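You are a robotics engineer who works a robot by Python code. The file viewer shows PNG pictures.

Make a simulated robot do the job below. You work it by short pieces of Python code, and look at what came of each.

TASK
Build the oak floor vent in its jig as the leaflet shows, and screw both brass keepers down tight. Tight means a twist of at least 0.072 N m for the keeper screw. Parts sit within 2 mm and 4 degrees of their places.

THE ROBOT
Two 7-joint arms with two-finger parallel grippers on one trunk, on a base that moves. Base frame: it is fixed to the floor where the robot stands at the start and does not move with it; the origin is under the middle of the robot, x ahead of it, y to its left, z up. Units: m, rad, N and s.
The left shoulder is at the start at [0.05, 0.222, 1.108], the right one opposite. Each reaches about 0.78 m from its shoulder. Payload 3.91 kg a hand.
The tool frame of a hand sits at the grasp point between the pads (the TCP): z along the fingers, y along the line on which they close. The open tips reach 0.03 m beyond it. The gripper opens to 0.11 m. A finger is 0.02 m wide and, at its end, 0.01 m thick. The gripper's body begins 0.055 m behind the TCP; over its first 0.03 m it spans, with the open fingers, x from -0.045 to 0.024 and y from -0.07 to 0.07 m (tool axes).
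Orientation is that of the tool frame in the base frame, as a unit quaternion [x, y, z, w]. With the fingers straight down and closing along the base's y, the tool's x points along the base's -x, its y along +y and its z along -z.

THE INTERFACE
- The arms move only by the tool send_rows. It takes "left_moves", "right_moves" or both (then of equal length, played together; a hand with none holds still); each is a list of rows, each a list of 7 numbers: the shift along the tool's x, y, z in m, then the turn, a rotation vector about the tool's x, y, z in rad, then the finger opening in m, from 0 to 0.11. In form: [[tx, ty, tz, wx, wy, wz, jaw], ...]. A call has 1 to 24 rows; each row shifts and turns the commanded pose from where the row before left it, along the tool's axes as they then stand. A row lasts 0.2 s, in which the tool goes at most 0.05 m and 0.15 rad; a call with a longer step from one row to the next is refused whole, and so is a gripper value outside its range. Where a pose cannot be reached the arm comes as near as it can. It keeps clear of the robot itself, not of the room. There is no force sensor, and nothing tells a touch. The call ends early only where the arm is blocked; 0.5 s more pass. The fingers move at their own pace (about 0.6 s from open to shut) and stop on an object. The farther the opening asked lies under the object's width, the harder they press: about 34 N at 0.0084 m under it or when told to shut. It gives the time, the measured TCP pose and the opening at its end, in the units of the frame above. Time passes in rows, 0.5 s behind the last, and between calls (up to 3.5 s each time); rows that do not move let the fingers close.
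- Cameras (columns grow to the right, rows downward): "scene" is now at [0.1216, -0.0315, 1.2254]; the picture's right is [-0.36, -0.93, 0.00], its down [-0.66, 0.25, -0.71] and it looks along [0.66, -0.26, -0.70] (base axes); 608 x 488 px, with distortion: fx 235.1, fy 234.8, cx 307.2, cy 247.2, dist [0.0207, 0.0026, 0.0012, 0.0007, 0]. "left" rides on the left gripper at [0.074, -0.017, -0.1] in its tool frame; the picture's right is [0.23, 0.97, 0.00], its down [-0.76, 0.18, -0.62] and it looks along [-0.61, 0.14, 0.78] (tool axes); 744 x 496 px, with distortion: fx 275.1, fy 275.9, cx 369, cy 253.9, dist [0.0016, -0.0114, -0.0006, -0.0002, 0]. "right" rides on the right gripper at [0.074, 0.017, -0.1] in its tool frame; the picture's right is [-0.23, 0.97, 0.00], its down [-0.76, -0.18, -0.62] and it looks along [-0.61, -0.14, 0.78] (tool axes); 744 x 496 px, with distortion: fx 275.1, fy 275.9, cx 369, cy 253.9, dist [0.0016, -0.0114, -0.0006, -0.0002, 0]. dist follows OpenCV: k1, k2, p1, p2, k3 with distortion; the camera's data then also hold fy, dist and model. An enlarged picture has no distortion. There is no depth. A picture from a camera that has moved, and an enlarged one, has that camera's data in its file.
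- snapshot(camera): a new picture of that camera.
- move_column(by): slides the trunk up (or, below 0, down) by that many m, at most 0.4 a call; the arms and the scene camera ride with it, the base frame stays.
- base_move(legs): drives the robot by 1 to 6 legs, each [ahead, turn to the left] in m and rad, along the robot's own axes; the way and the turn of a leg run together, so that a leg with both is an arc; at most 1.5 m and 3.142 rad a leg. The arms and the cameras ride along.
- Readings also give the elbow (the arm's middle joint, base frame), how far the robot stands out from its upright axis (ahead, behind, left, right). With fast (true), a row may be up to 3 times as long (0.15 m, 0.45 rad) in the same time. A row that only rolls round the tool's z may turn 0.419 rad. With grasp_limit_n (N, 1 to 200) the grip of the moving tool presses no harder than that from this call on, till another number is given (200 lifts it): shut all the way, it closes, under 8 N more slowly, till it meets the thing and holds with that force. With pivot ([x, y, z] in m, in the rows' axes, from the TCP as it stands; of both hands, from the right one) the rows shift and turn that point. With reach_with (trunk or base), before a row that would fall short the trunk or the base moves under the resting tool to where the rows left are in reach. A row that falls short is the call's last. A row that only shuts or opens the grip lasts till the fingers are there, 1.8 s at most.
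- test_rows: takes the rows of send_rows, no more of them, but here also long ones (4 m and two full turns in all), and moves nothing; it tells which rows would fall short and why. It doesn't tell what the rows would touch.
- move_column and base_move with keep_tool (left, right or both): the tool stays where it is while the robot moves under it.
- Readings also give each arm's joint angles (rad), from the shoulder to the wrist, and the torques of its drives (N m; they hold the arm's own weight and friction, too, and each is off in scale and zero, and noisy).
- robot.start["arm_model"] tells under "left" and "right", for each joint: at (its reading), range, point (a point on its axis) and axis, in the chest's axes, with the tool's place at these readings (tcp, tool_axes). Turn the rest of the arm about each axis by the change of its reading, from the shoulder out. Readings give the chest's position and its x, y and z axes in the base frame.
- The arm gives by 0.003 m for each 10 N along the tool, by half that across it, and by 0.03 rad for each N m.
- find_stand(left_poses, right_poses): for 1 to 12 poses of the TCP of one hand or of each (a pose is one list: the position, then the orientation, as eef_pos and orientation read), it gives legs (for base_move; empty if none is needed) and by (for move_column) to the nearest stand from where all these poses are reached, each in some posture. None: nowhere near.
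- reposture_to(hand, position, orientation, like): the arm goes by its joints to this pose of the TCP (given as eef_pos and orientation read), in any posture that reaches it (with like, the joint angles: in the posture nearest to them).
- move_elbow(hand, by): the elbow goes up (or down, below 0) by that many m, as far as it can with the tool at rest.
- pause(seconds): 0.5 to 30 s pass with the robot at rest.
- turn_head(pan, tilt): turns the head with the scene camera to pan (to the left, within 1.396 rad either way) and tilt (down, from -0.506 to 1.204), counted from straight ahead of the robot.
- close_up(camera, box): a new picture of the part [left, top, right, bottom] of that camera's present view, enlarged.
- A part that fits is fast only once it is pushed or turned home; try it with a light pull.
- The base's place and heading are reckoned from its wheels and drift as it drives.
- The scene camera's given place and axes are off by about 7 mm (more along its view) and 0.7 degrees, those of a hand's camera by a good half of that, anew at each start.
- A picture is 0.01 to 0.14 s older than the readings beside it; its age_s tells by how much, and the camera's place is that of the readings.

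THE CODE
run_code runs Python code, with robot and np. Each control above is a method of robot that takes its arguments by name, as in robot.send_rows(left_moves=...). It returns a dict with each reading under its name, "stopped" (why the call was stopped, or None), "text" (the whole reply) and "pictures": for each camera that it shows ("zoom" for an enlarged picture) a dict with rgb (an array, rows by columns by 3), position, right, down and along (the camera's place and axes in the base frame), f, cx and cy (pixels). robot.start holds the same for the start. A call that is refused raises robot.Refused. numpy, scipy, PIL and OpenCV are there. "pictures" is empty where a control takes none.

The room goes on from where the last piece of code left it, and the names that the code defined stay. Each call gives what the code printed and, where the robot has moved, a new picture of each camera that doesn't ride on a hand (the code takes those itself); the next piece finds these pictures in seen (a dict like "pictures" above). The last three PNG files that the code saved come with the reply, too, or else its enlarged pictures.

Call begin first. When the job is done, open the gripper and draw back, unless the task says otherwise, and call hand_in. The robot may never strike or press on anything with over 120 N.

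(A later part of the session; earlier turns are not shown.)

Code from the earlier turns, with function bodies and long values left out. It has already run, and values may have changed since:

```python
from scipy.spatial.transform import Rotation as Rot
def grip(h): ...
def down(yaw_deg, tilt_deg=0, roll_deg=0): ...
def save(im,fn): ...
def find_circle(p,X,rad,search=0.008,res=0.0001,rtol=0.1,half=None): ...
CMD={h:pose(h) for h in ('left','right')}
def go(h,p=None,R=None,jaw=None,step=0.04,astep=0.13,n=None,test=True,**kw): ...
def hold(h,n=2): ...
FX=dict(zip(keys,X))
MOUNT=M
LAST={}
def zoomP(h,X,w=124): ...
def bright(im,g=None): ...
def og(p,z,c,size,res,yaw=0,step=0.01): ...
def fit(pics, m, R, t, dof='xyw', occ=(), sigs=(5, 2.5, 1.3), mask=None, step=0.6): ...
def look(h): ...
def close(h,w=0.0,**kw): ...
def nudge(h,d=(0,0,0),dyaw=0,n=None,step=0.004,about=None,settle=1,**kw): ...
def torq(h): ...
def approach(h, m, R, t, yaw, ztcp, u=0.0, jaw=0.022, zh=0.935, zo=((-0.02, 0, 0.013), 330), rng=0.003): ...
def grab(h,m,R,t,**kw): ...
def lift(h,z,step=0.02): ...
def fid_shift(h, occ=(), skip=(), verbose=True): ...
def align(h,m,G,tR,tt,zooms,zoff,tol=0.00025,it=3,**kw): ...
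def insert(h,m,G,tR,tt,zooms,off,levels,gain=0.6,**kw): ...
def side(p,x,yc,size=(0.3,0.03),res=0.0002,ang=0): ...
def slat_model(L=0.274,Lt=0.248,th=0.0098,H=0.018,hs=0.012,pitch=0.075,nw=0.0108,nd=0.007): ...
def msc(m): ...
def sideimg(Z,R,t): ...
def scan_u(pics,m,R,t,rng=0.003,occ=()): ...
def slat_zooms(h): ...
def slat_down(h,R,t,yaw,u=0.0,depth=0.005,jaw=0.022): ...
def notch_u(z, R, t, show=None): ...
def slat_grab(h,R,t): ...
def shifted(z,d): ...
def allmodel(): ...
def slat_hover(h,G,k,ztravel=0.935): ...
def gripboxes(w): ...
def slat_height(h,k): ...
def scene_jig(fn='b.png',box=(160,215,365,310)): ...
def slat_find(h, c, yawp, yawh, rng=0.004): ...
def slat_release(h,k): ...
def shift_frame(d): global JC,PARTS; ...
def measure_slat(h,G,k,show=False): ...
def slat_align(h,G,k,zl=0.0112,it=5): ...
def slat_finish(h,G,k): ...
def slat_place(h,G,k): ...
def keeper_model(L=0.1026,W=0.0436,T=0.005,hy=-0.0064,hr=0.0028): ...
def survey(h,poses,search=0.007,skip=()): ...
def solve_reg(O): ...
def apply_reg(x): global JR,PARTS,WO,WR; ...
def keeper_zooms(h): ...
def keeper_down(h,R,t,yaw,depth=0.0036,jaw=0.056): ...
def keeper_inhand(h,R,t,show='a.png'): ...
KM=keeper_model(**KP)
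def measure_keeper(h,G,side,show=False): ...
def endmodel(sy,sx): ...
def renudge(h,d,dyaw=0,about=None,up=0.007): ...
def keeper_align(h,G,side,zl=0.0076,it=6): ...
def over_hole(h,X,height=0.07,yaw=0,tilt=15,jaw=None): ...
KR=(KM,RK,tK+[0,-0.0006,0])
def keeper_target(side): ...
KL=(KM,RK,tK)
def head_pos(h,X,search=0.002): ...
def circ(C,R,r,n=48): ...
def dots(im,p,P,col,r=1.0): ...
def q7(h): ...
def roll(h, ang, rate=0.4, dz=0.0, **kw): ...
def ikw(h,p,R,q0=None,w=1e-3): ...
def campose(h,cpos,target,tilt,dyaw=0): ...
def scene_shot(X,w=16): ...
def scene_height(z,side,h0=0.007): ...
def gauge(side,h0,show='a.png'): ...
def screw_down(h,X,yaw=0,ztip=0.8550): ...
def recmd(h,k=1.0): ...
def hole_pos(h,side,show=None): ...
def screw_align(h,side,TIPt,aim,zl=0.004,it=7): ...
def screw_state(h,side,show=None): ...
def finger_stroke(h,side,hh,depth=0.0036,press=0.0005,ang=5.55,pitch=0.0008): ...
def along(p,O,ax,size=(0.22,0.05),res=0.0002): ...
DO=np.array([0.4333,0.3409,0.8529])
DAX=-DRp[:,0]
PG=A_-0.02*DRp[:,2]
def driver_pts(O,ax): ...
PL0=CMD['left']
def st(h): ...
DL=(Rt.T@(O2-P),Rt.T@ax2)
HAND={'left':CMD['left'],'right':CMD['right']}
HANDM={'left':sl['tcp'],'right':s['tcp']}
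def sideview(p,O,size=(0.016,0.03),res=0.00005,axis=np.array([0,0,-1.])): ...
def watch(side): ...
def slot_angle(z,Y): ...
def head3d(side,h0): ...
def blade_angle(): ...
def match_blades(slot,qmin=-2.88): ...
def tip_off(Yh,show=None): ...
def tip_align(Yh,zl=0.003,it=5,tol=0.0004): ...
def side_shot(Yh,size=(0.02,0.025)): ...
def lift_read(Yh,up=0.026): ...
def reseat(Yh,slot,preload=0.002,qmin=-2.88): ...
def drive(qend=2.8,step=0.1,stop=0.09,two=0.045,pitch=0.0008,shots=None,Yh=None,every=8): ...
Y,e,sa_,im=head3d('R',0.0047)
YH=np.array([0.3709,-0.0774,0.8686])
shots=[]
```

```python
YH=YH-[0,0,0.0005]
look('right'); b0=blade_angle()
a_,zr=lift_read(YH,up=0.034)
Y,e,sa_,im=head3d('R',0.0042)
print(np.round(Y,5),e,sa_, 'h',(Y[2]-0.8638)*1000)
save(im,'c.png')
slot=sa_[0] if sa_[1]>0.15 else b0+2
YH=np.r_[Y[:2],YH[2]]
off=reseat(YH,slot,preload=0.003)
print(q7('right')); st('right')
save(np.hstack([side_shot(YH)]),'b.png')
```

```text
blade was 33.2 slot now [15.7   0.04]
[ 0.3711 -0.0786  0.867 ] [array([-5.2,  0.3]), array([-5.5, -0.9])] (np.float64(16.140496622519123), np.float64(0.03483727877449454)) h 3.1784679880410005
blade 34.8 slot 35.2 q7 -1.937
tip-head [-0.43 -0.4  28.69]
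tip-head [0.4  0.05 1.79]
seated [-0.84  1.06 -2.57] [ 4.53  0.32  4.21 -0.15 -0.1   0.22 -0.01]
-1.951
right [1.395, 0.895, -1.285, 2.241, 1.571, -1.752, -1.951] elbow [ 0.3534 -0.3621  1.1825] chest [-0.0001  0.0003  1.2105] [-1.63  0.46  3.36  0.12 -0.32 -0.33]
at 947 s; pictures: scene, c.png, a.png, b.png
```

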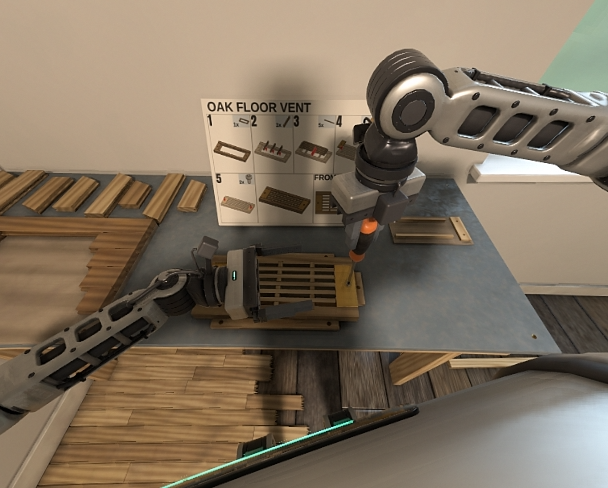

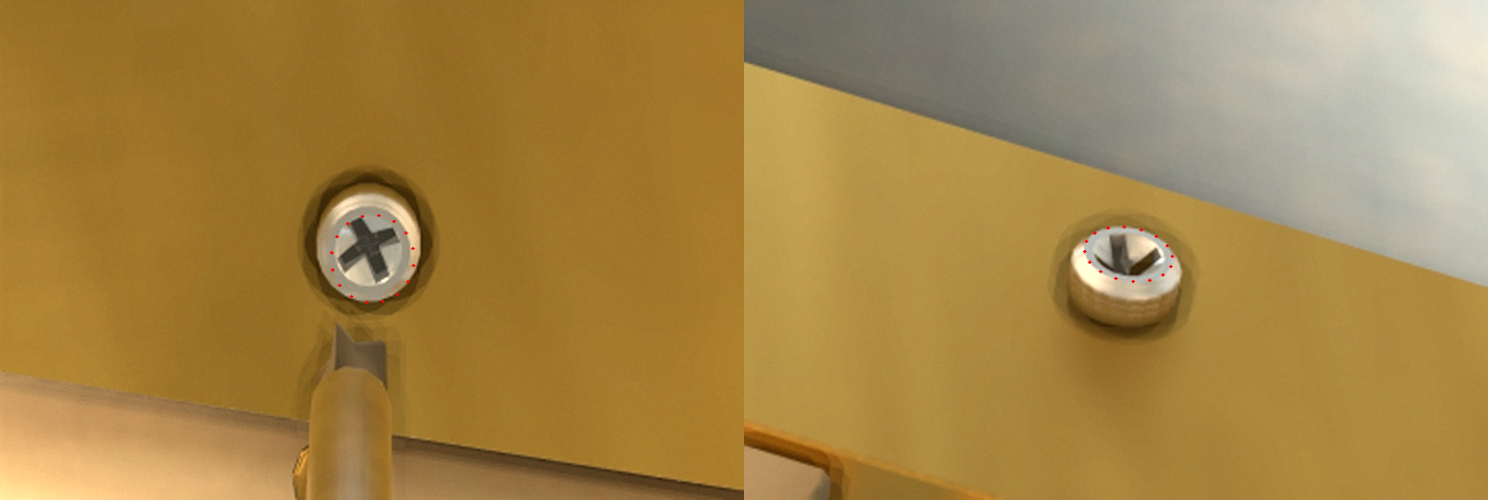

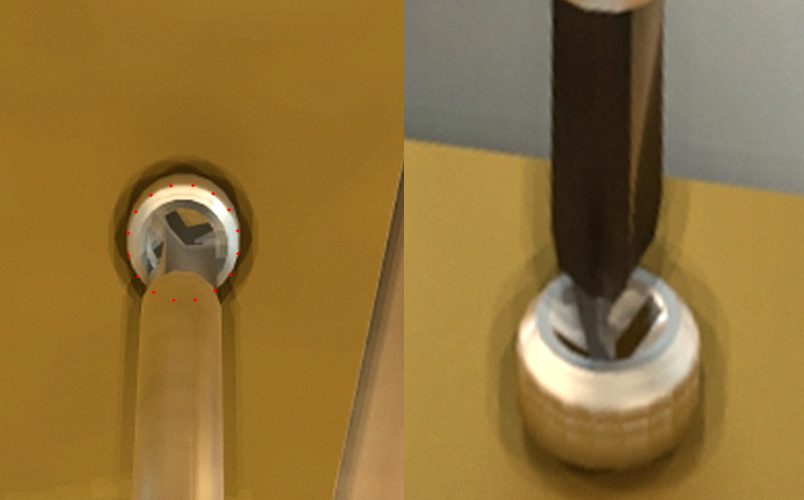

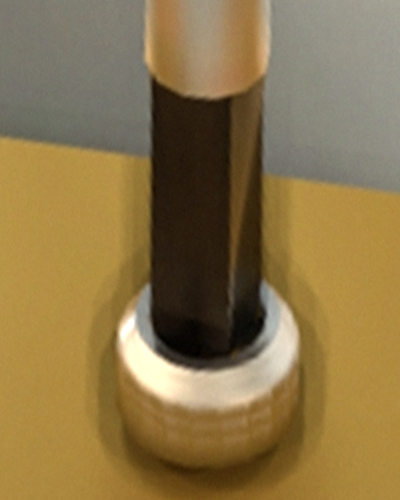

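```python
YH=np.array([0.3709,-0.0774,0.8680])
shots=[]
o=drive(qend=2.8,step=0.1,stop=0.11,two=0.07,shots=shots,Yh=YH,every=12)
shots.append(side_shot(YH))
save(np.hstack(shots),'a.png'); st('right')
```

```text
-1.85:0.01 -1.75:0.00 -1.65:0.01 -1.55:0.00 -1.46:0.01 -1.35:-0.01 -1.25:0.00 -1.15:0.04 -1.05:0.01 -0.95:0.02 -0.85:-0.01 -0.75:0.00 -0.65:0.00 -0.55:0.00 -0.46:0.02 -0.35:0.03 -0.26:0.02 -0.15:0.01 -0.05:0.01 0.05:0.01 0.15:0.01 0.24:0.02 0.35:0.01 0.45:0.01 0.55:0.00 0.64:0.01 0.74:0.02 0.84:-0.09 0.94:-0.01 1.05:0.00 1.15:0.01 1.24:0.03 1.34:0.01 1.44:0.00 1.54:0.00 1.65:0.02 1.75:-0.01 1.84:0.00 1.94:0.01 2.05:-0.01 2.15:0.00 2.24:0.01 2.34:0.02 2.44:0.03 2.54:0.00 2.64:0.04 2.74:0.02 2.79:-0.04
right [1.356, 0.888, -1.26, 2.236, 1.553, -1.768, 2.794] elbow [ 0.3574 -0.3608  1.1746] chest [ 0.0004 -0.0006  1.213 ] [-0.07 -0.53  3.56  0.1  -0.05 -0.01]
at 974 s; pictures: scene, a.png
```

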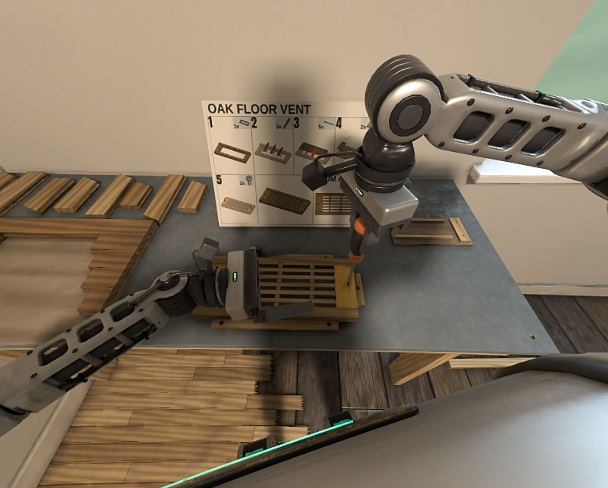

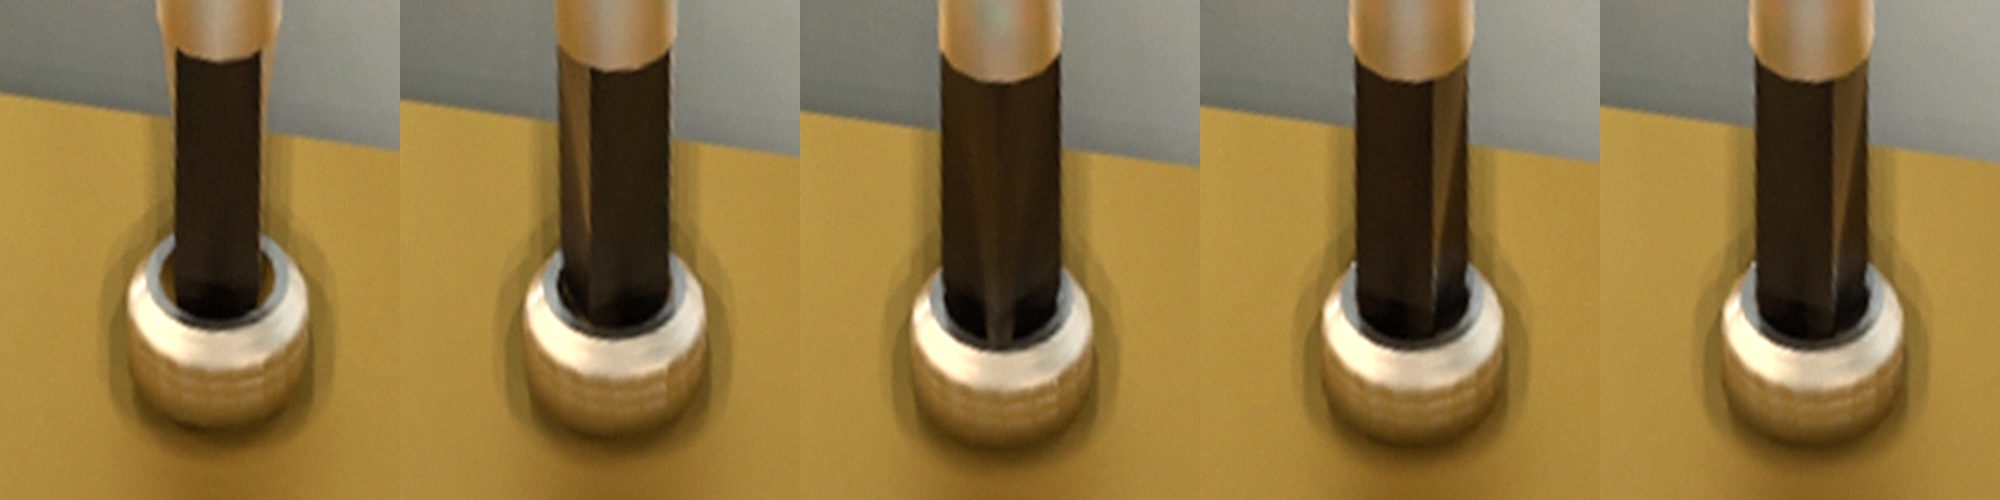

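```python
YH=np.array([0.3709,-0.0774,0.8678])
look('right'); b0=blade_angle()
nudge('right',(0,0,0.008),step=0.002,settle=0); nudge('right',(0,0,0.026),step=0.006)
match_blades(b0+1.5,qmin=-2.0)
Y,e,sa_,im=head3d('R',0.0040)
print(b0,np.round(Y,5),e,sa_, 'h',(Y[2]-0.8638)*1000)
save(im,'c.png')
```

```text
blade 33.9 slot 34.1 q7 -1.922
32.61865292933186 [ 0.371  -0.0774  0.8678] [array([0.5, 2.4]), array([-2.4,  0.3])] (np.float64(34.684092318409135), np.float64(0.2396637610160719)) h 4.003705494928456
at 980 s; pictures: scene, c.png
```

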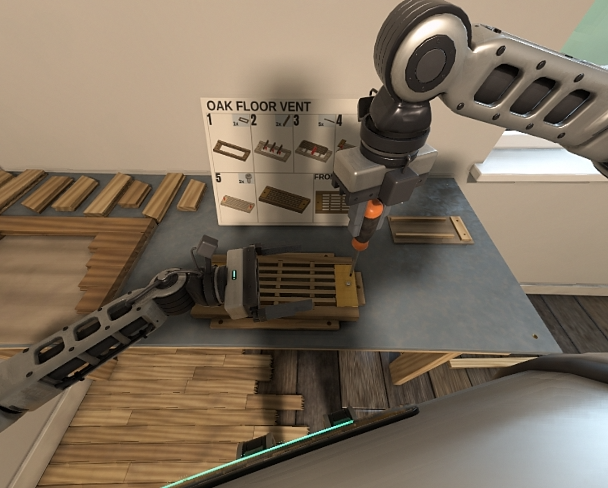

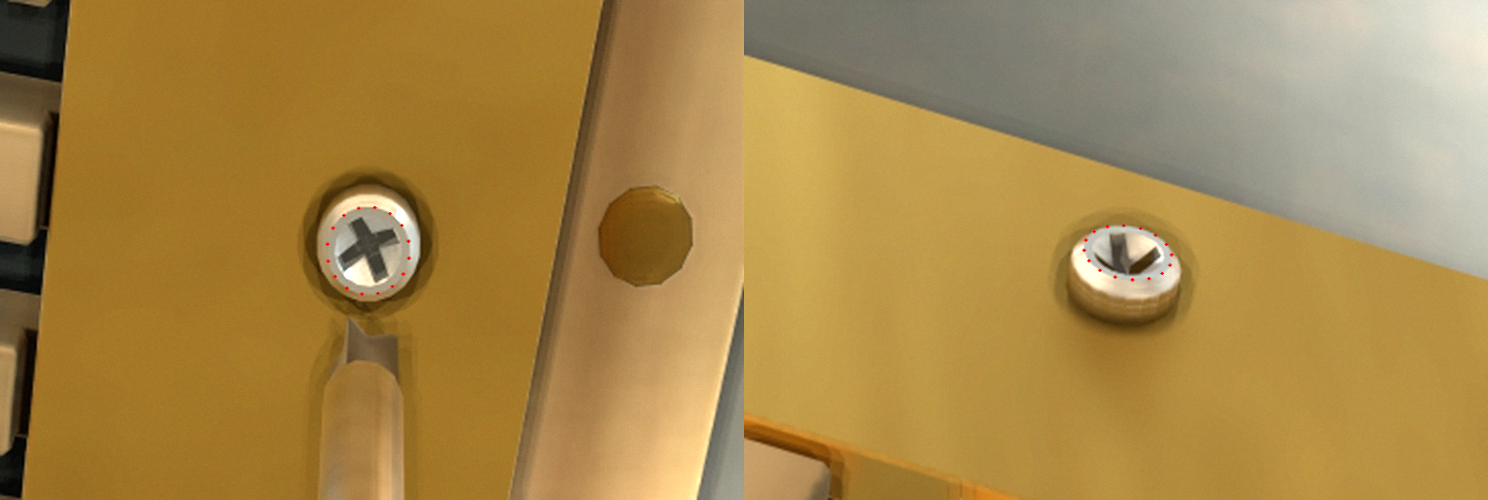

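```python
off=reseat(YH,34.5,preload=0.003,qmin=-2.0)
shots=[side_shot(YH)]
print(q7('right')); st('right')
save(np.hstack(shots),'b.png')
```

```text
blade 34.4 slot 34.5 q7 -1.93
tip-head [ 0.74  0.3  28.97]
tip-head [-0.17 -0.76  1.9 ]
seated [ 0.16 -0.01 -2.75] [ 4.35  0.44  3.94 -0.06  0.28  0.17 -0.05]
-1.941
right [1.379, 0.892, -1.262, 2.244, 1.567, -1.768, -1.941] elbow [ 0.3558 -0.361   1.1751] chest [0.0012 0.0003 1.2081] [-0.55 -0.65  5.04  0.16 -0.43 -0.39]
at 986 s; pictures: scene, a.png, b.png
```

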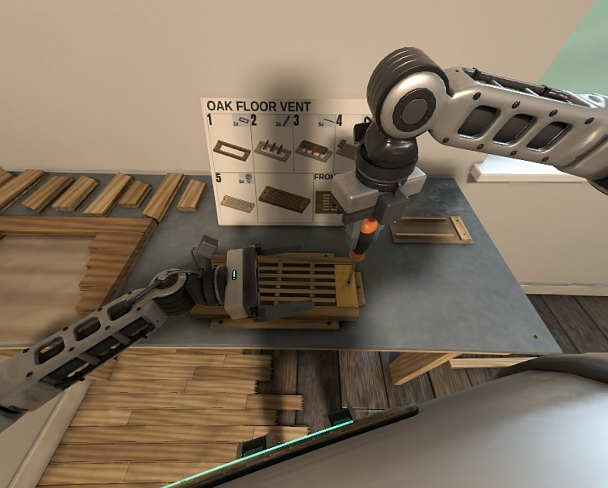

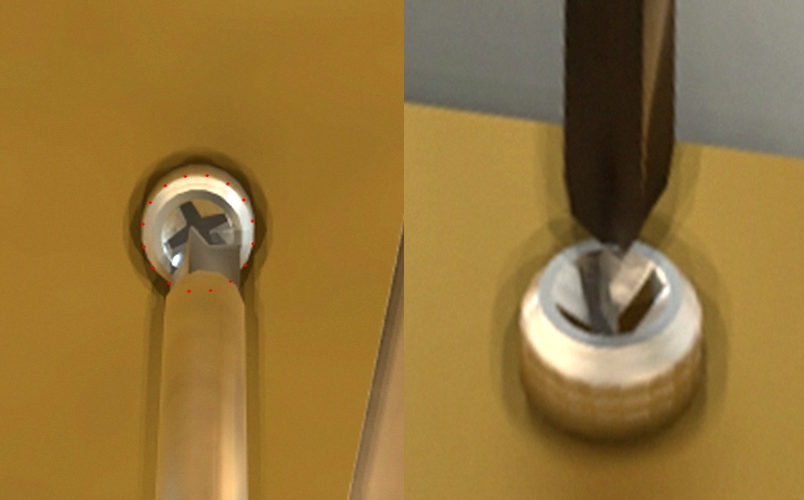

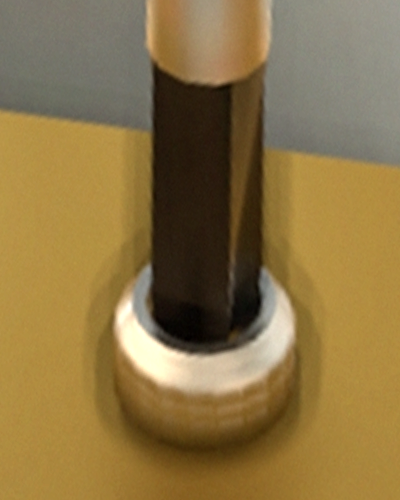

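```python
shots=[]
o=drive(qend=0.3,step=0.05,stop=0.165,two=0.135,shots=shots,Yh=YH,every=10)
shots.append(side_shot(YH))
save(np.hstack(shots),'a.png'); st('right'); print(torq('right'))
```

```text
-1.90:-0.03 -1.85:0.02 -1.80:-0.08 -1.75:0.02 -1.70:0.03 -1.65:0.01 -1.59:0.04 -1.55:0.01 -1.50:0.01 -1.45:-0.06 -1.40:0.01 -1.35:-0.05 -1.29:-0.03 -1.25:-0.01 -1.20:-0.05 -1.15:-0.02 -1.09:0.02 -1.05:-0.03 -1.00:0.03 -0.95:0.00 -0.90:-0.08 -0.84:0.01 -0.81:-0.02 -0.75:-0.04 -0.70:0.03 -0.65:0.04 -0.60:0.03 -0.55:-0.03 -0.50:0.08 -0.45:0.09 -0.40:0.05 -0.35:0.06 -0.29:0.07 -0.25:0.07 -0.20:0.06 -0.15:0.08 -0.10:0.08 -0.05:0.12 -0.00:0.04 0.05:0.13 0.09:0.06 0.14:0.09 0.20:0.08 0.25:0.07 0.30:0.10
right [1.36, 0.887, -1.253, 2.244, 1.553, -1.775, 0.298] elbow [ 0.3571 -0.3583  1.1729] chest [ 0.0003 -0.0003  1.2112] [-1.49  0.01  5.02 -0.08 -0.41  0.31]
[3.98 0.45 4.06 0.23 0.45 0.11 0.1 ]
at 1009 s; pictures: scene, a.png
```

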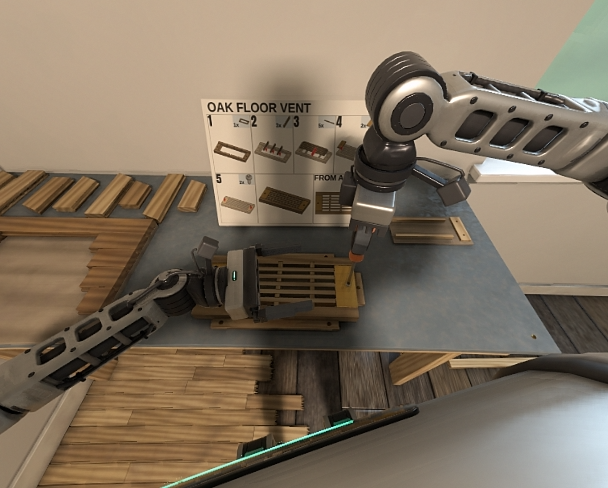

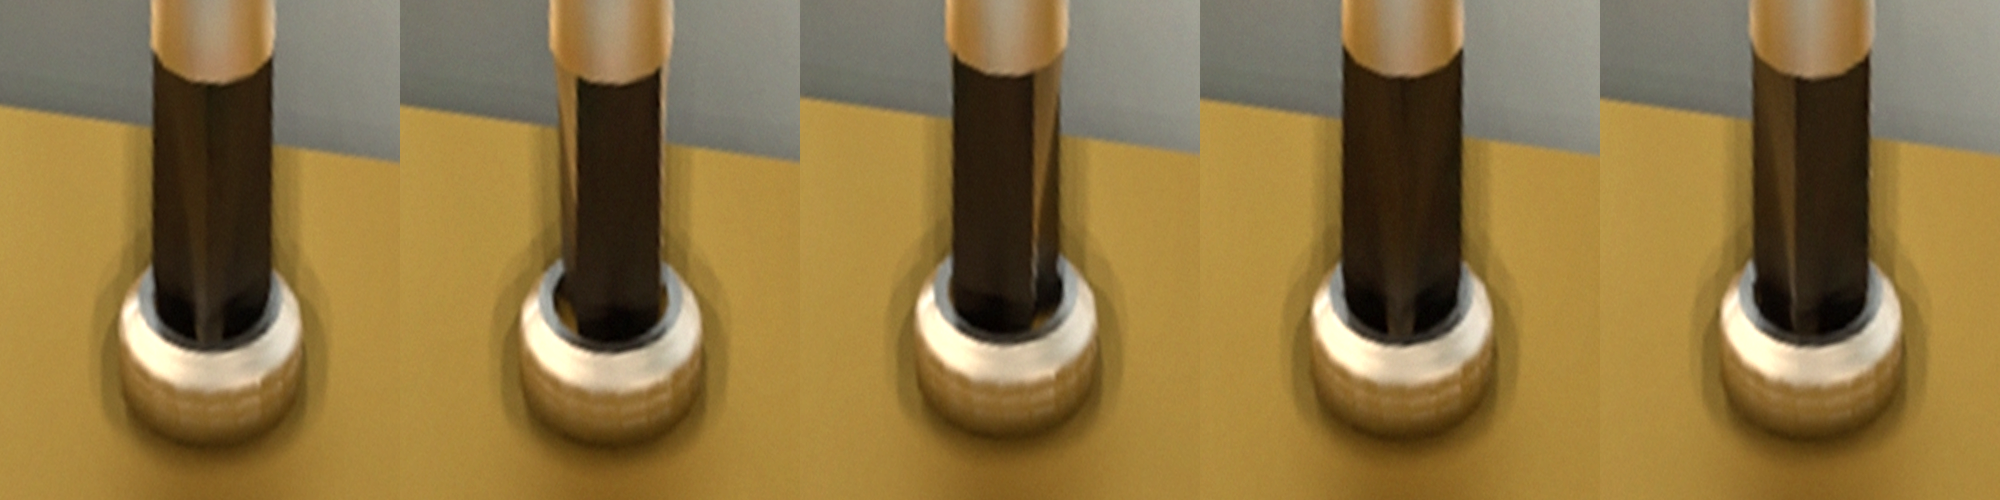

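```python
shots=[]
o=drive(qend=0.75,step=0.05,stop=0.165,two=0.13,shots=shots,Yh=YH,every=4)
shots.append(side_shot(YH))
save(np.hstack(shots),'a.png'); st('right'); print(torq('right'))
```

```text
torque rose
0.35:0.10 0.39:0.14 0.45:0.14
right [1.358, 0.883, -1.25, 2.243, 1.553, -1.778, 0.445] elbow [ 0.3591 -0.3575  1.1731] chest [ 0.0003 -0.0003  1.2112] [-1.57  0.3   5.74 -0.02 -0.32  0.45]
[3.93 0.48 3.98 0.31 0.42 0.12 0.14]
at 1010 s; pictures: scene, a.png
```

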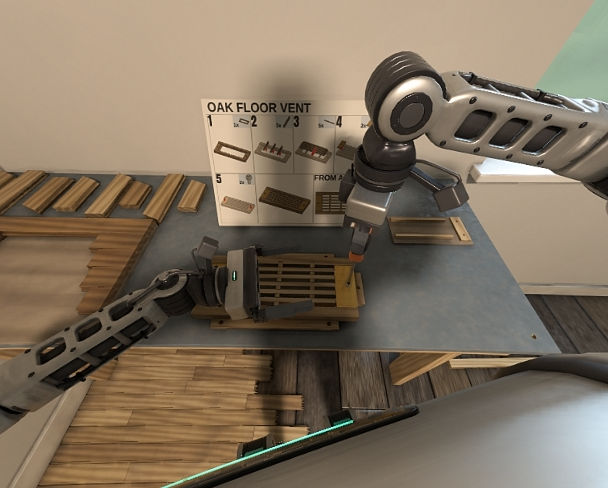

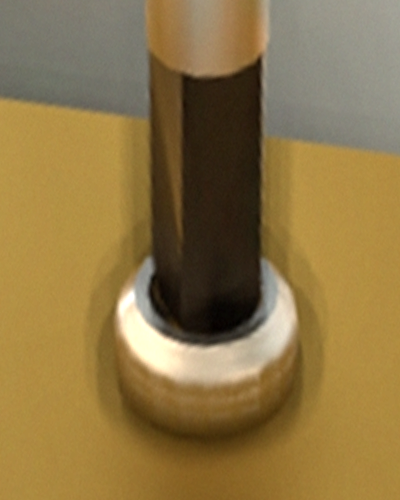

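```python
roll('right',-0.03)
a_,zr=lift_read(YH,up=0.036)
Y,e,sa_,im=head3d('R',0.0040)
print(np.round(Y,5),e,sa_, 'h',(Y[2]-0.8638)*1000)
save(im,'a.png')
print(HAND, HANDM, DL, PL0, PG, DO, DAX, sep='\n')
```

```text
blade was 78.8 slot now [80.83  0.25]
[ 0.3708 -0.0775  0.8671] [array([ 5.2, -4.8]), array([-6.8, -2.8])] (np.float64(80.80880745057839), np.float64(0.24837828728330094)) h 3.32653340801381
{'left': (array([0.4063, 0.1409, 1.025 ]), array([[-0.0045, -0.9848,  0.1736],
       [ 0.0133, -0.1737, -0.9847],
       [ 0.9999, -0.0022,  0.0138]])), 'right': (array([0.4122, 0.1186, 1.0836]), array([[-0.9848, -0.1736,  0.    ],
       [-0.1736,  0.9848,  0.    ],
       [ 0.    ,  0.    , -1.    ]]))}
{'left': (array([0.4077, 0.1414, 1.026 ]), array([[-0.0022, -0.9843,  0.1765],
       [ 0.011 , -0.1765, -0.9842],
       [ 0.9999, -0.0002,  0.0112]])), 'right': (array([0.4105, 0.1199, 1.0836]), array([[-0.9847, -0.1744,  0.0005],
       [-0.1744,  0.9847,  0.0058],
       [-0.0015,  0.0056, -1.    ]]))}
(array([-0.0177,  0.0003,  0.0226]), array([-0.9999, -0.0003, -0.0127]))
(array([0.4167, 0.3401, 0.8741]), array([[-0.9976, -0.014 , -0.068 ],
       [-0.0139,  0.9999, -0.0009],
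       [ 0.068 ,  0.    , -0.9977]]))
[0.4167 0.3407 0.8741]
[0.4333 0.3409 0.8529]
[ 0.9976  0.0139 -0.068 ]
at 1014 s; pictures: scene, a.png
```

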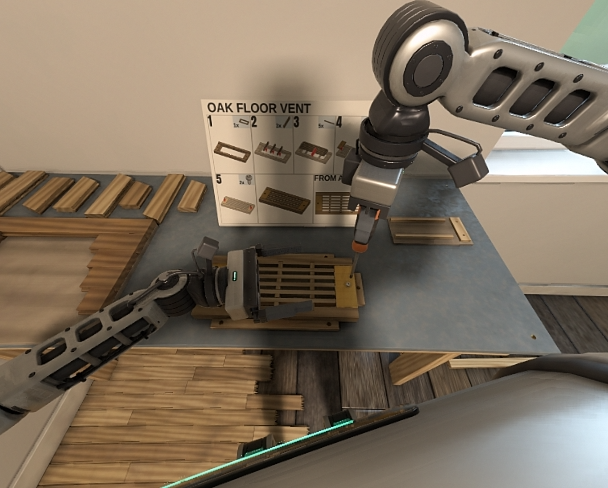

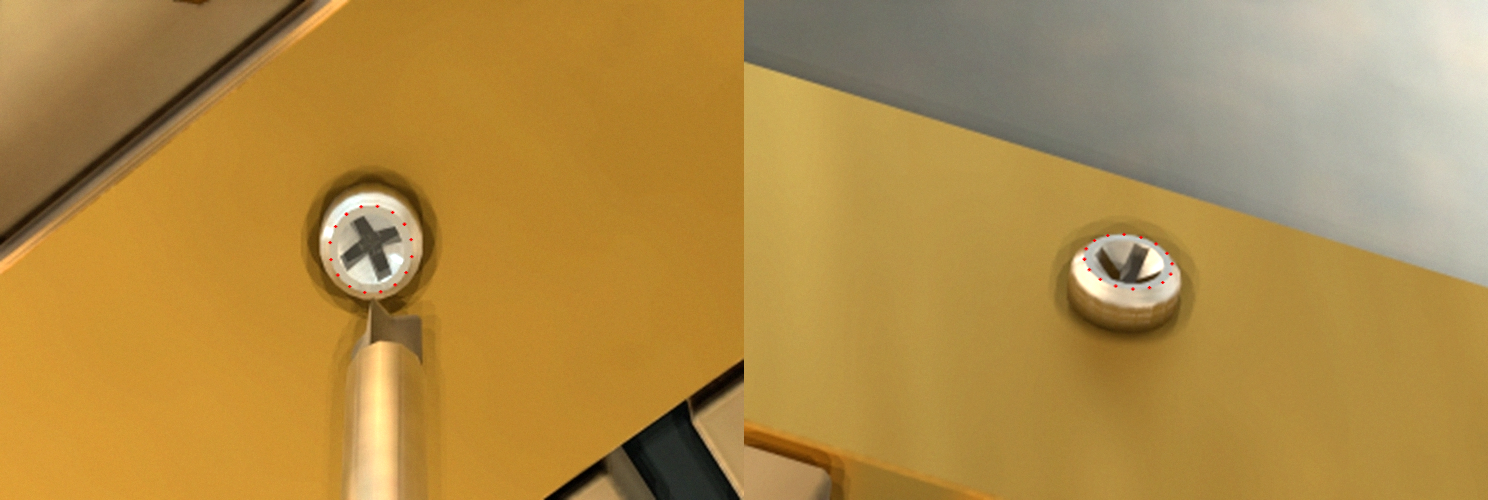

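```python
recmd('right'); lift('right',1.12)
p,R=CMD['right']; print(go('right',(0.37,-0.24,1.13),down(60),step=0.03)); st('right')
recmd('left')
def overhead(xy,h=0.21,yaw=100,tilt=38):
    R=down(yaw,tilt); return np.r_[xy,0.8638+h]-R@MOUNT['left'][0],R
po,Ro=overhead((0.372,-0.05)); print(po)
lift('left',1.01)
print(go('left',(po[0],po[1],1.01),Ro,step=0.02)); st('left')
print(go('left',po,Ro,step=0.015)); st('left')
s=look('left'); save(bright(s),'a.png')
```

```text
[ 0.82  0.93  0.6   0.3  -0.2   0.17]
right [1.642, 1.477, -1.211, 2.26, 1.859, -1.888, 0.047] elbow [ 0.2314 -0.474   1.2234] chest [0.0009 0.0005 1.2131] [ 0.82  0.93  0.6   0.3  -0.2   0.17]
[ 0.355  -0.058   0.9517]
[ 0.03  0.28 -2.1   0.11  0.08 -0.31]
left [2.004, -0.017, -2.169, 1.831, -1.033, 0.262, -0.241] elbow [0.26   0.2769 1.3279] chest [0.0009 0.0005 1.2131] [ 0.03  0.28 -2.1   0.11  0.08 -0.31]
[ 0.97 -1.11 -1.32 -0.06  0.02 -0.39]
left [1.911, -0.11, -2.299, 1.768, -1.089, 0.126, -0.23] elbow [0.2707 0.2557 1.2961] chest [0.001  0.0004 1.2131] [ 0.97 -1.11 -1.32 -0.06  0.02 -0.39]
at 1020 s; pictures: scene, a.png
```

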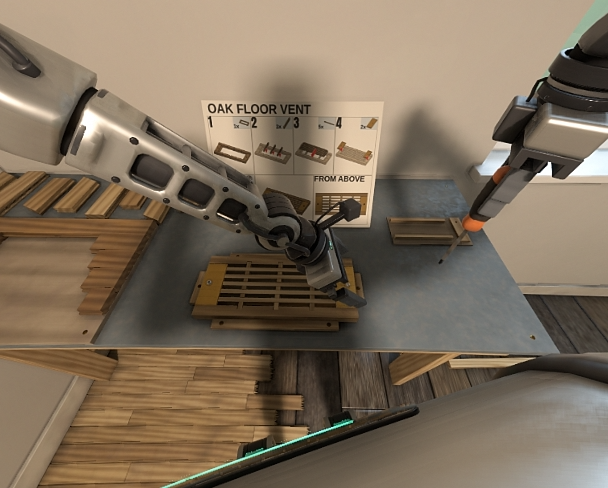

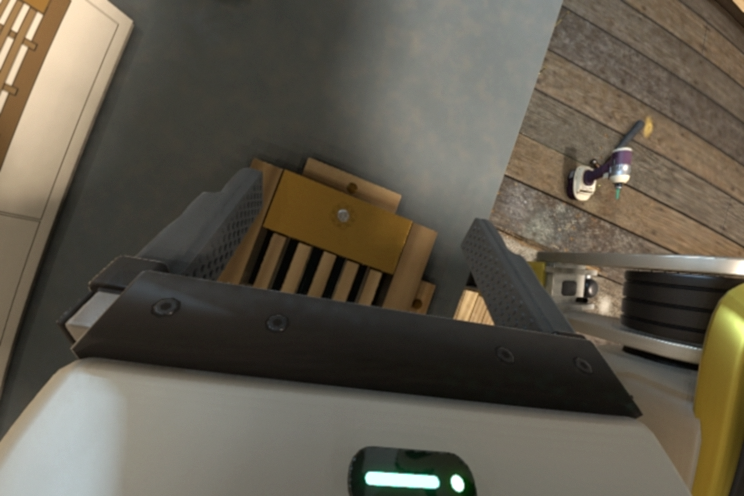

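```python
def survey(h,marks,side,fn):
    s=look(h); res={}
    for k in marks:
        X=FX[k]; z=zoomP(h,X); Y,rr,scv,vis=find_circle(z,X,0.00435,search=0.003,res=0.00015,rtol=0.04); res[k]=Y-X; print(k,np.round((Y-X)*1000,2),round(rr*1000,2),round(scv,2))
    X=np.r_[FX['ins'+side][:2],0.8668]; z=zoomP(h,X); Y,rr,scv,vis=find_circle(z,X,0.0045,search=0.003,res=0.00012,rtol=0.03); print('head',np.round(Y,5),np.round((Y-X)*1000,2),round(rr*1000,2),round(scv,2))
    K=KR if side=='R' else KL
    zs=[zoomP(h,K[2]+[dx,0,0]) for dx in (-0.03,0.03)]
    R,t,sc_=fit(zs,KM,K[1],K[2],dof='xyw',sigs=(4,2.5,1.3))
    print('keeper',np.round(t,5),np.round((t-K[2])*1000,2),'dyaw',np.round(np.degrees(Rot.from_matrix(R@K[1].T).as_rotvec()[2]),2),sc_)
    z=zoomP(h,K[2],230); save(og(z,0.8638,K[2][:2],(0.17,0.11),0.00016),fn)
    return res,Y,R,t
SR=survey('left',['clR','cfR'],'R','a.png')
```

```text
clR [-0.3  0.   0. ] 4.35 1.57
cfR [-0.22  0.08  0.  ] 4.34 1.87
head [ 0.3711 -0.077   0.8668] [-0.77 -0.01  0.  ] 4.55 2.27
keeper [ 0.371  -0.0712  0.8638] [-0.88 -0.04  0.  ] dyaw -0.34 (np.float64(0.798), 404)
at 1020 s; pictures: a.png
```

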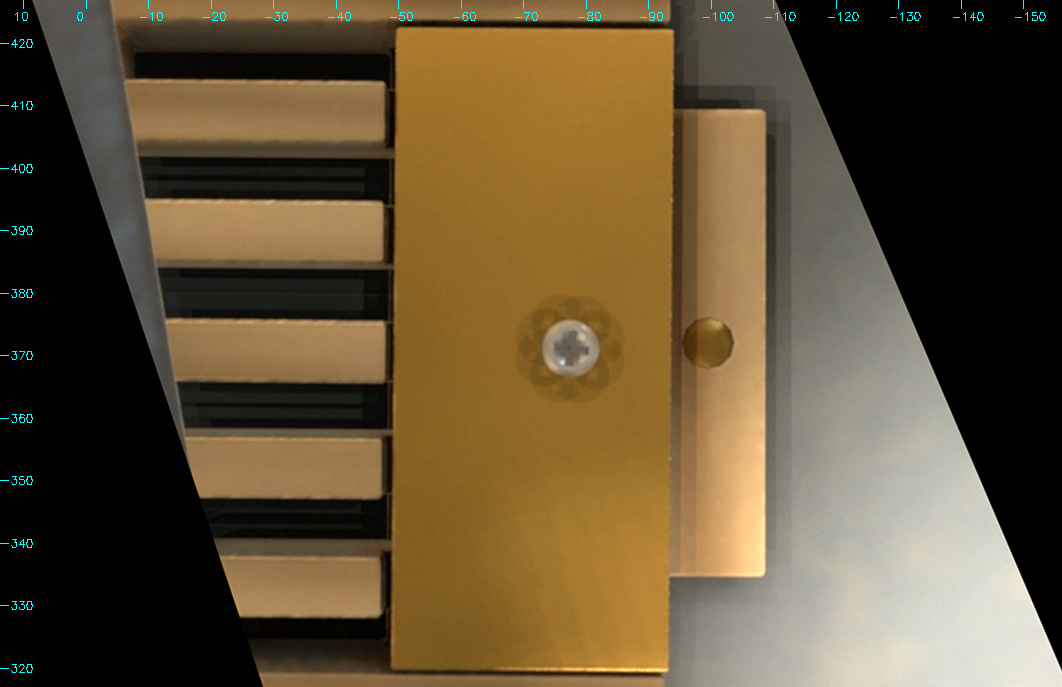

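```python
po,Ro=overhead((0.372,0.17),h=0.23); print(go('left',po,Ro,step=0.025)); 
s=look('left'); z=zoomP('left',[0.372,0.06,0.8635],300); save(og(z,0.8635,(0.372,0.06),(0.26,0.17),0.00022),'b.png')
po,Ro=overhead((0.372,0.255),h=0.21); print(go('left',po,Ro,step=0.025)); st('left')
SL=survey('left',['clL','cfL','cbL'],'L','a.png')
save(bright(LAST['left']),'c.png')
```

```text
[ 1.8   0.3  -1.42  0.12  0.03 -0.47]
[ 1.77 -1.47 -0.52  0.12  0.03 -0.47]
left [1.676, 0.929, -2.098, 1.831, -0.937, 0.744, -1.199] elbow [0.1143 0.4975 1.2255] chest [ 0.0009 -0.0001  1.2145] [ 1.77 -1.47 -0.52  0.12  0.03 -0.47]
clL [0.15 0.4  0.  ] 4.34 2.12
cfL [-0.14  0.47  0.  ] 4.41 1.73
cbL [0.15 0.28 0.  ] 4.32 1.76
head [0.3734 0.2312 0.8668] [0.82 0.41 0.  ] 4.56 2.19
keeper [0.3729 0.2244 0.8638] [0.34 0.3  0.  ] dyaw -0.21 (np.float64(0.7), 405)
at 1024 s; pictures: scene, b.png, a.png, c.png
```

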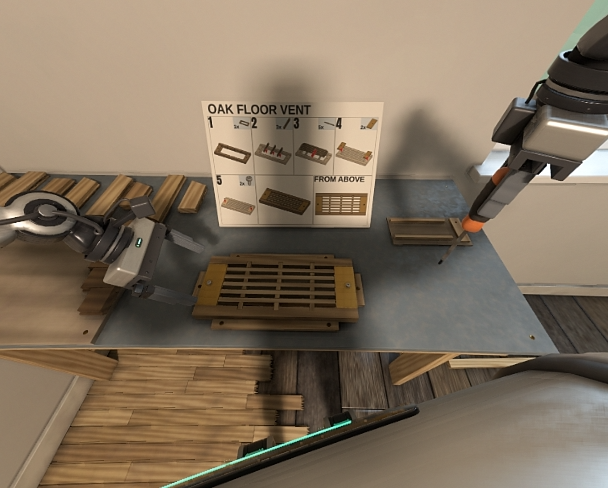

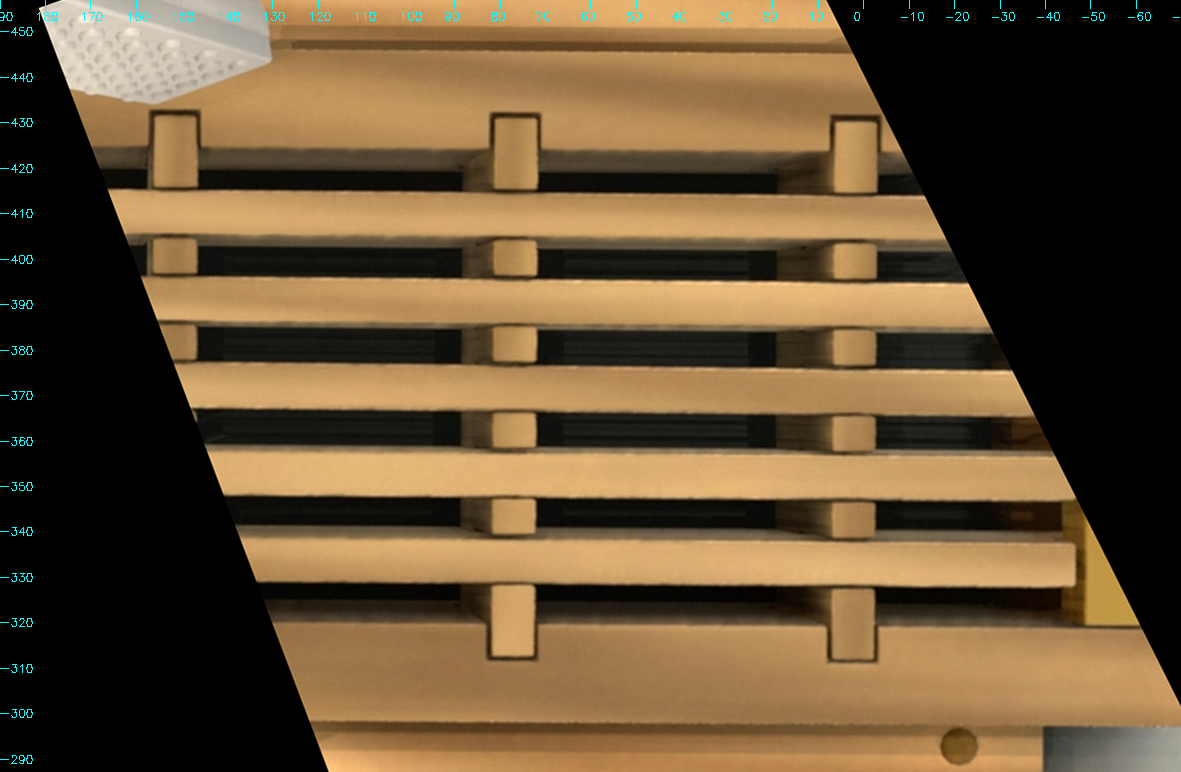

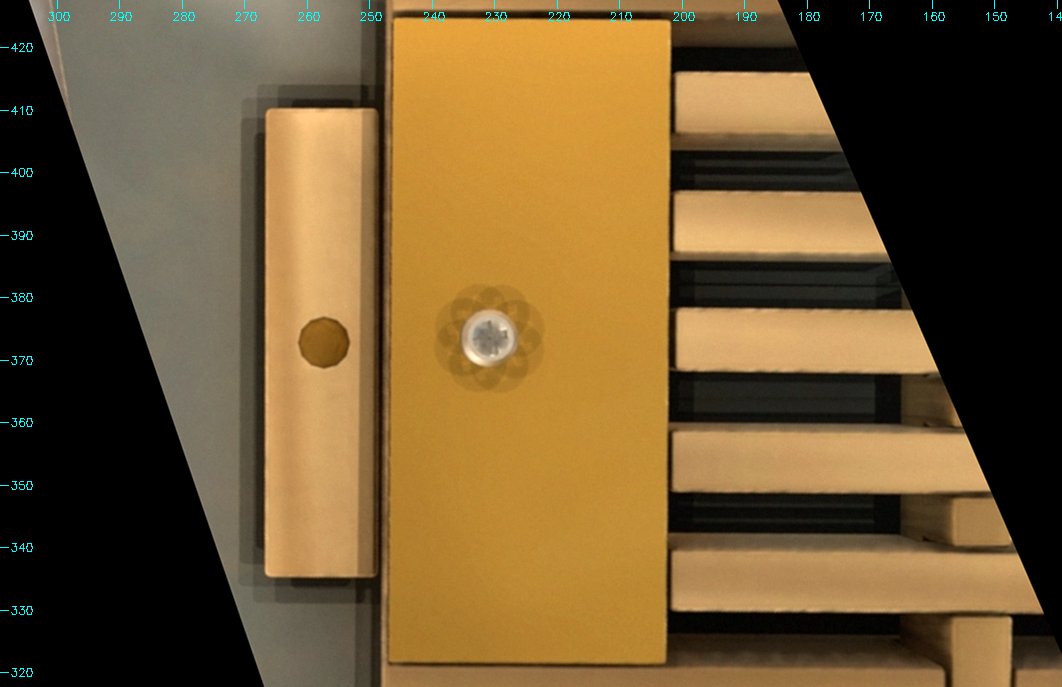

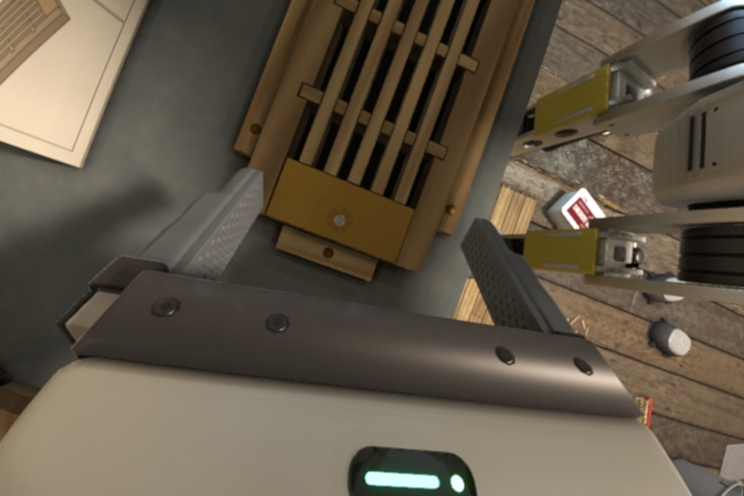

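```python
recmd('left'); lift('left',1.03)
pL,RL_=HAND['left']; pre=pL-RL_[:,2]*0.10
print(pre)
print(go('left',(0.38,0.25,1.03),down(100,90),step=0.02)); st('left')
print(go('left',pre,RL_,jaw=0.065,step=0.02)); st('left')
recmd('right')
pR,RR_=HAND['right']
print(go('right',(0.39,-0.05,1.12),down(10),step=0.03)); st('right')
```

```text
[0.389  0.2393 1.0236]
[ 0.42  1.98  1.3  -0.   -0.    0.11]
left [1.206, 0.984, -1.665, 1.515, 0.017, 1.121, -2.021] elbow [0.0915 0.5013 1.1482] chest [ 0.0021 -0.0001  1.2148] [ 0.42  1.98  1.3  -0.   -0.    0.11]
[ 0.96  0.37  1.18  0.03 -0.15  0.23]
left [1.183, 0.937, -1.653, 1.482, 0.024, 1.112, -2.042] elbow [0.1022 0.4932 1.1391] chest [ 0.0023 -0.      1.2148] [ 0.96  0.37  1.18  0.03 -0.15  0.23]
[-0.43  0.7  -0.9  -0.03  0.11 -0.12]
right [1.689, 0.78, -1.374, 2.065, 1.785, -1.777, 1.408] elbow [ 0.3737 -0.33    1.2485] chest [-0.0001  0.0001  1.2154] [-0.43  0.7  -0.9  -0.03  0.11 -0.12]
at 1030 s; pictures: scene
```

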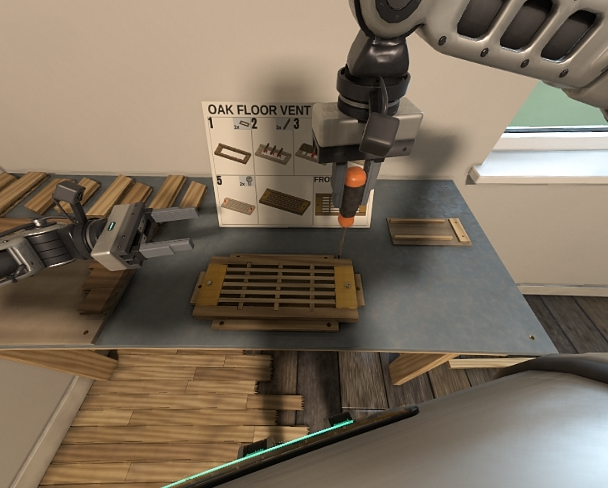

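```python
pm,Rm=HANDM['right']
print(go('right',pm+[0,0,0.015],RR_,step=0.025))
print(go('right',pm,RR_,step=0.006)); st('right')
sr=look('right'); sl=look('left')
P,Rt=sr['tcp']; print(P, 'left',sl['tcp'][0])
# expected driver line in the left hand's frame at handover
PLm,RLm=HANDM['left']; O=PLm+RLm@DL[0]; ax=RLm@DL[1]; print(O,ax, 'in right tool', Rm.T@(O-pm), Rm.T@ax)
On=P+Rt@(Rm.T@(O-pm)); axn=Rt@[0,0,1]
im=dots(bright(sl).copy(),sl,driver_pts(On,axn),(0,255,0)); save(im,'a.png')
```

```text
[-1.97 -0.61 -2.01 -0.2  -0.16 -0.  ]
[ 0.2  -1.2  -2.91 -0.22 -0.05 -0.  ]
right [1.656, 0.218, -1.482, 1.559, 1.651, -1.682, 1.44] elbow [ 0.4053 -0.1663  1.2396] chest [ 0.0004 -0.0005  1.2106] [ 0.2  -1.2  -2.91 -0.22 -0.05 -0.  ]
[0.4102 0.1186 1.0809] left [0.3893 0.2403 1.0242]
[0.4114 0.1189 1.0085] [ 0.0002  0.0016 -1.    ] in right tool [-0.0006 -0.0016  0.0751] [ 0.0009 -0.0041  1.    ]
at 1033 s; pictures: scene, a.png
```

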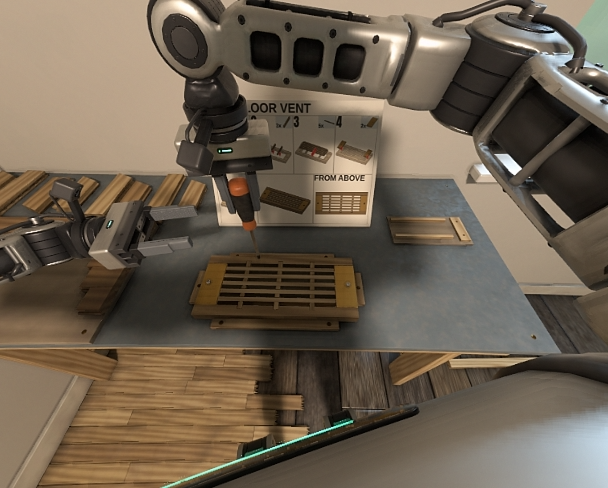

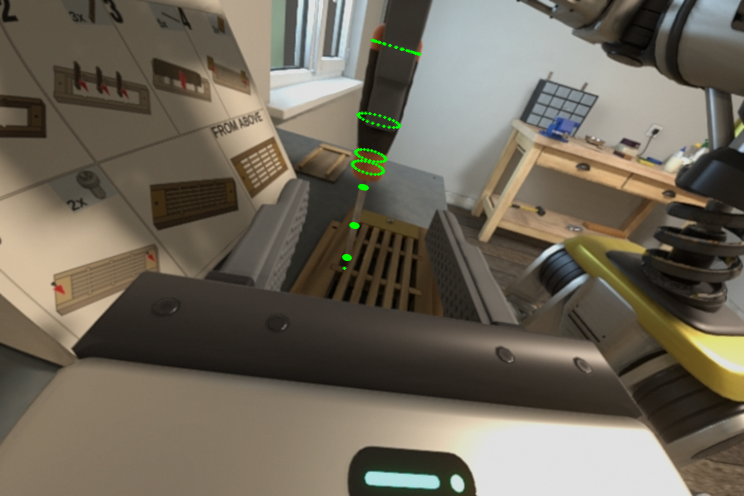

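```python
On=P+Rt@np.array([0,0,0.0745]); tgt=On-RL_@DL[0]; print(tgt)
recmd('left')
print(go('left',tgt-RL_[:,2]*0.055,RL_,step=0.015))
print(go('left',tgt,RL_,step=0.008)); hold('left',1)
sr=look('right'); sl=look('left'); P,Rt=sr['tcp']; PL_,RLl=sl['tcp']
On=P+Rt@np.array([0,0,0.0745]); print('driver point in left tool',np.round(RLl.T@(On-PL_)*1000,1),'want',DL[0]*1000, RLl.T@Rt[:,2])
save(np.hstack([bright(sl),bright(sr)]),'a.png')
```

```text
[0.4067 0.1409 1.0238]
[ 0.34 -0.71 -0.32  0.03 -0.15  0.23]
[ 0.72 -1.97  0.72  0.07 -0.08  0.29]
driver point in left tool [-17.4  -0.7  20.8] want [-17.7211   0.349   22.6273] [-1.      0.001  -0.0081]
at 1036 s; pictures: scene, a.png
```

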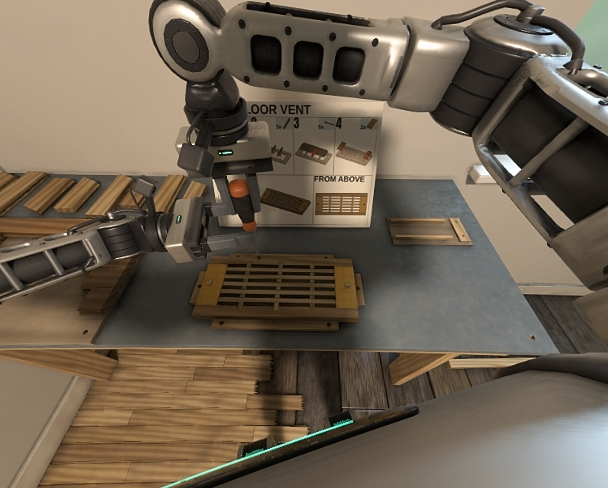

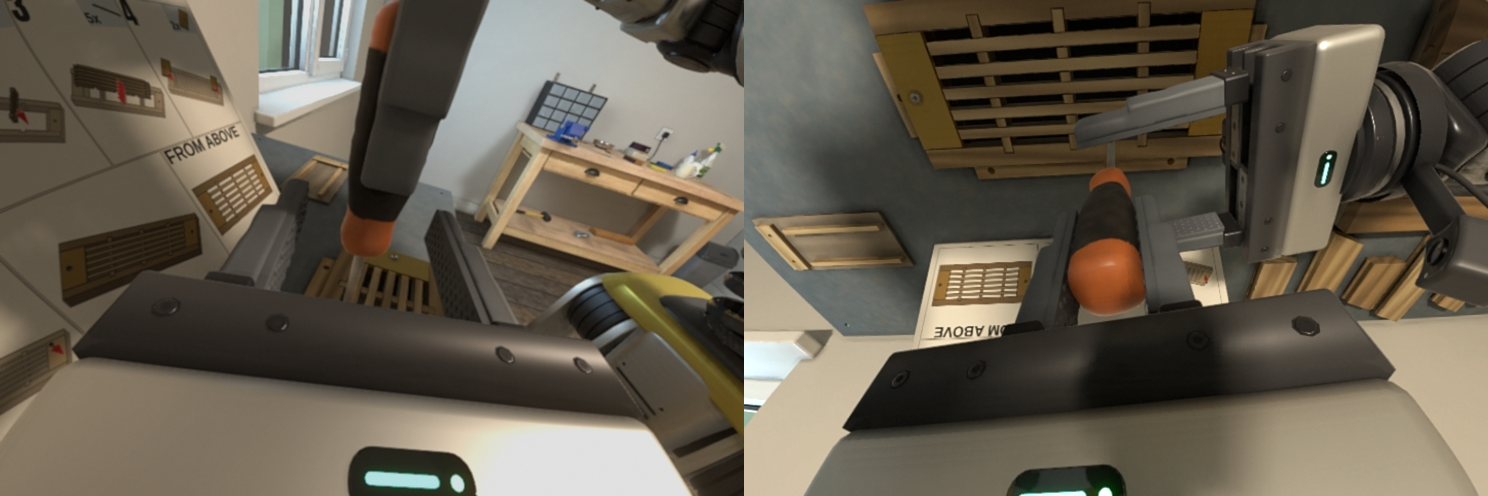

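```python
close('left',0.033); close('left',0.0); hold('left',2)
print(grip('left'),grip('right')); st('left'); st('right')
sr=look('right'); sl=look('left'); P,Rt=sr['tcp']; PL_,RLl=sl['tcp']
On=P+Rt@np.array([0,0,0.0745]); DL2=(RLl.T@(On-PL_),RLl.T@Rt[:,2]); print(DL2)
save(np.hstack([bright(sl),bright(sr)]),'a.png')
```

```text
0.0264 0.0289
left [1.162, 0.759, -1.632, 1.574, 0.017, 0.848, -2.039] elbow [0.1455 0.4657 1.1227] chest [ 0.0001 -0.0011  1.2144] [ 0.8  -1.53 -0.28  0.08 -0.08 -0.29]
right [1.653, 0.218, -1.485, 1.559, 1.648, -1.677, 1.44] elbow [ 0.4027 -0.1705  1.241 ] chest [ 0.0001 -0.0011  1.2144] [ 0.17 -1.1  -2.61 -0.22 -0.05 -0.  ]
(array([-0.0165, -0.0004,  0.0211]), array([-1.    ,  0.0021, -0.0083]))
at 1038 s; pictures: scene, a.png
```

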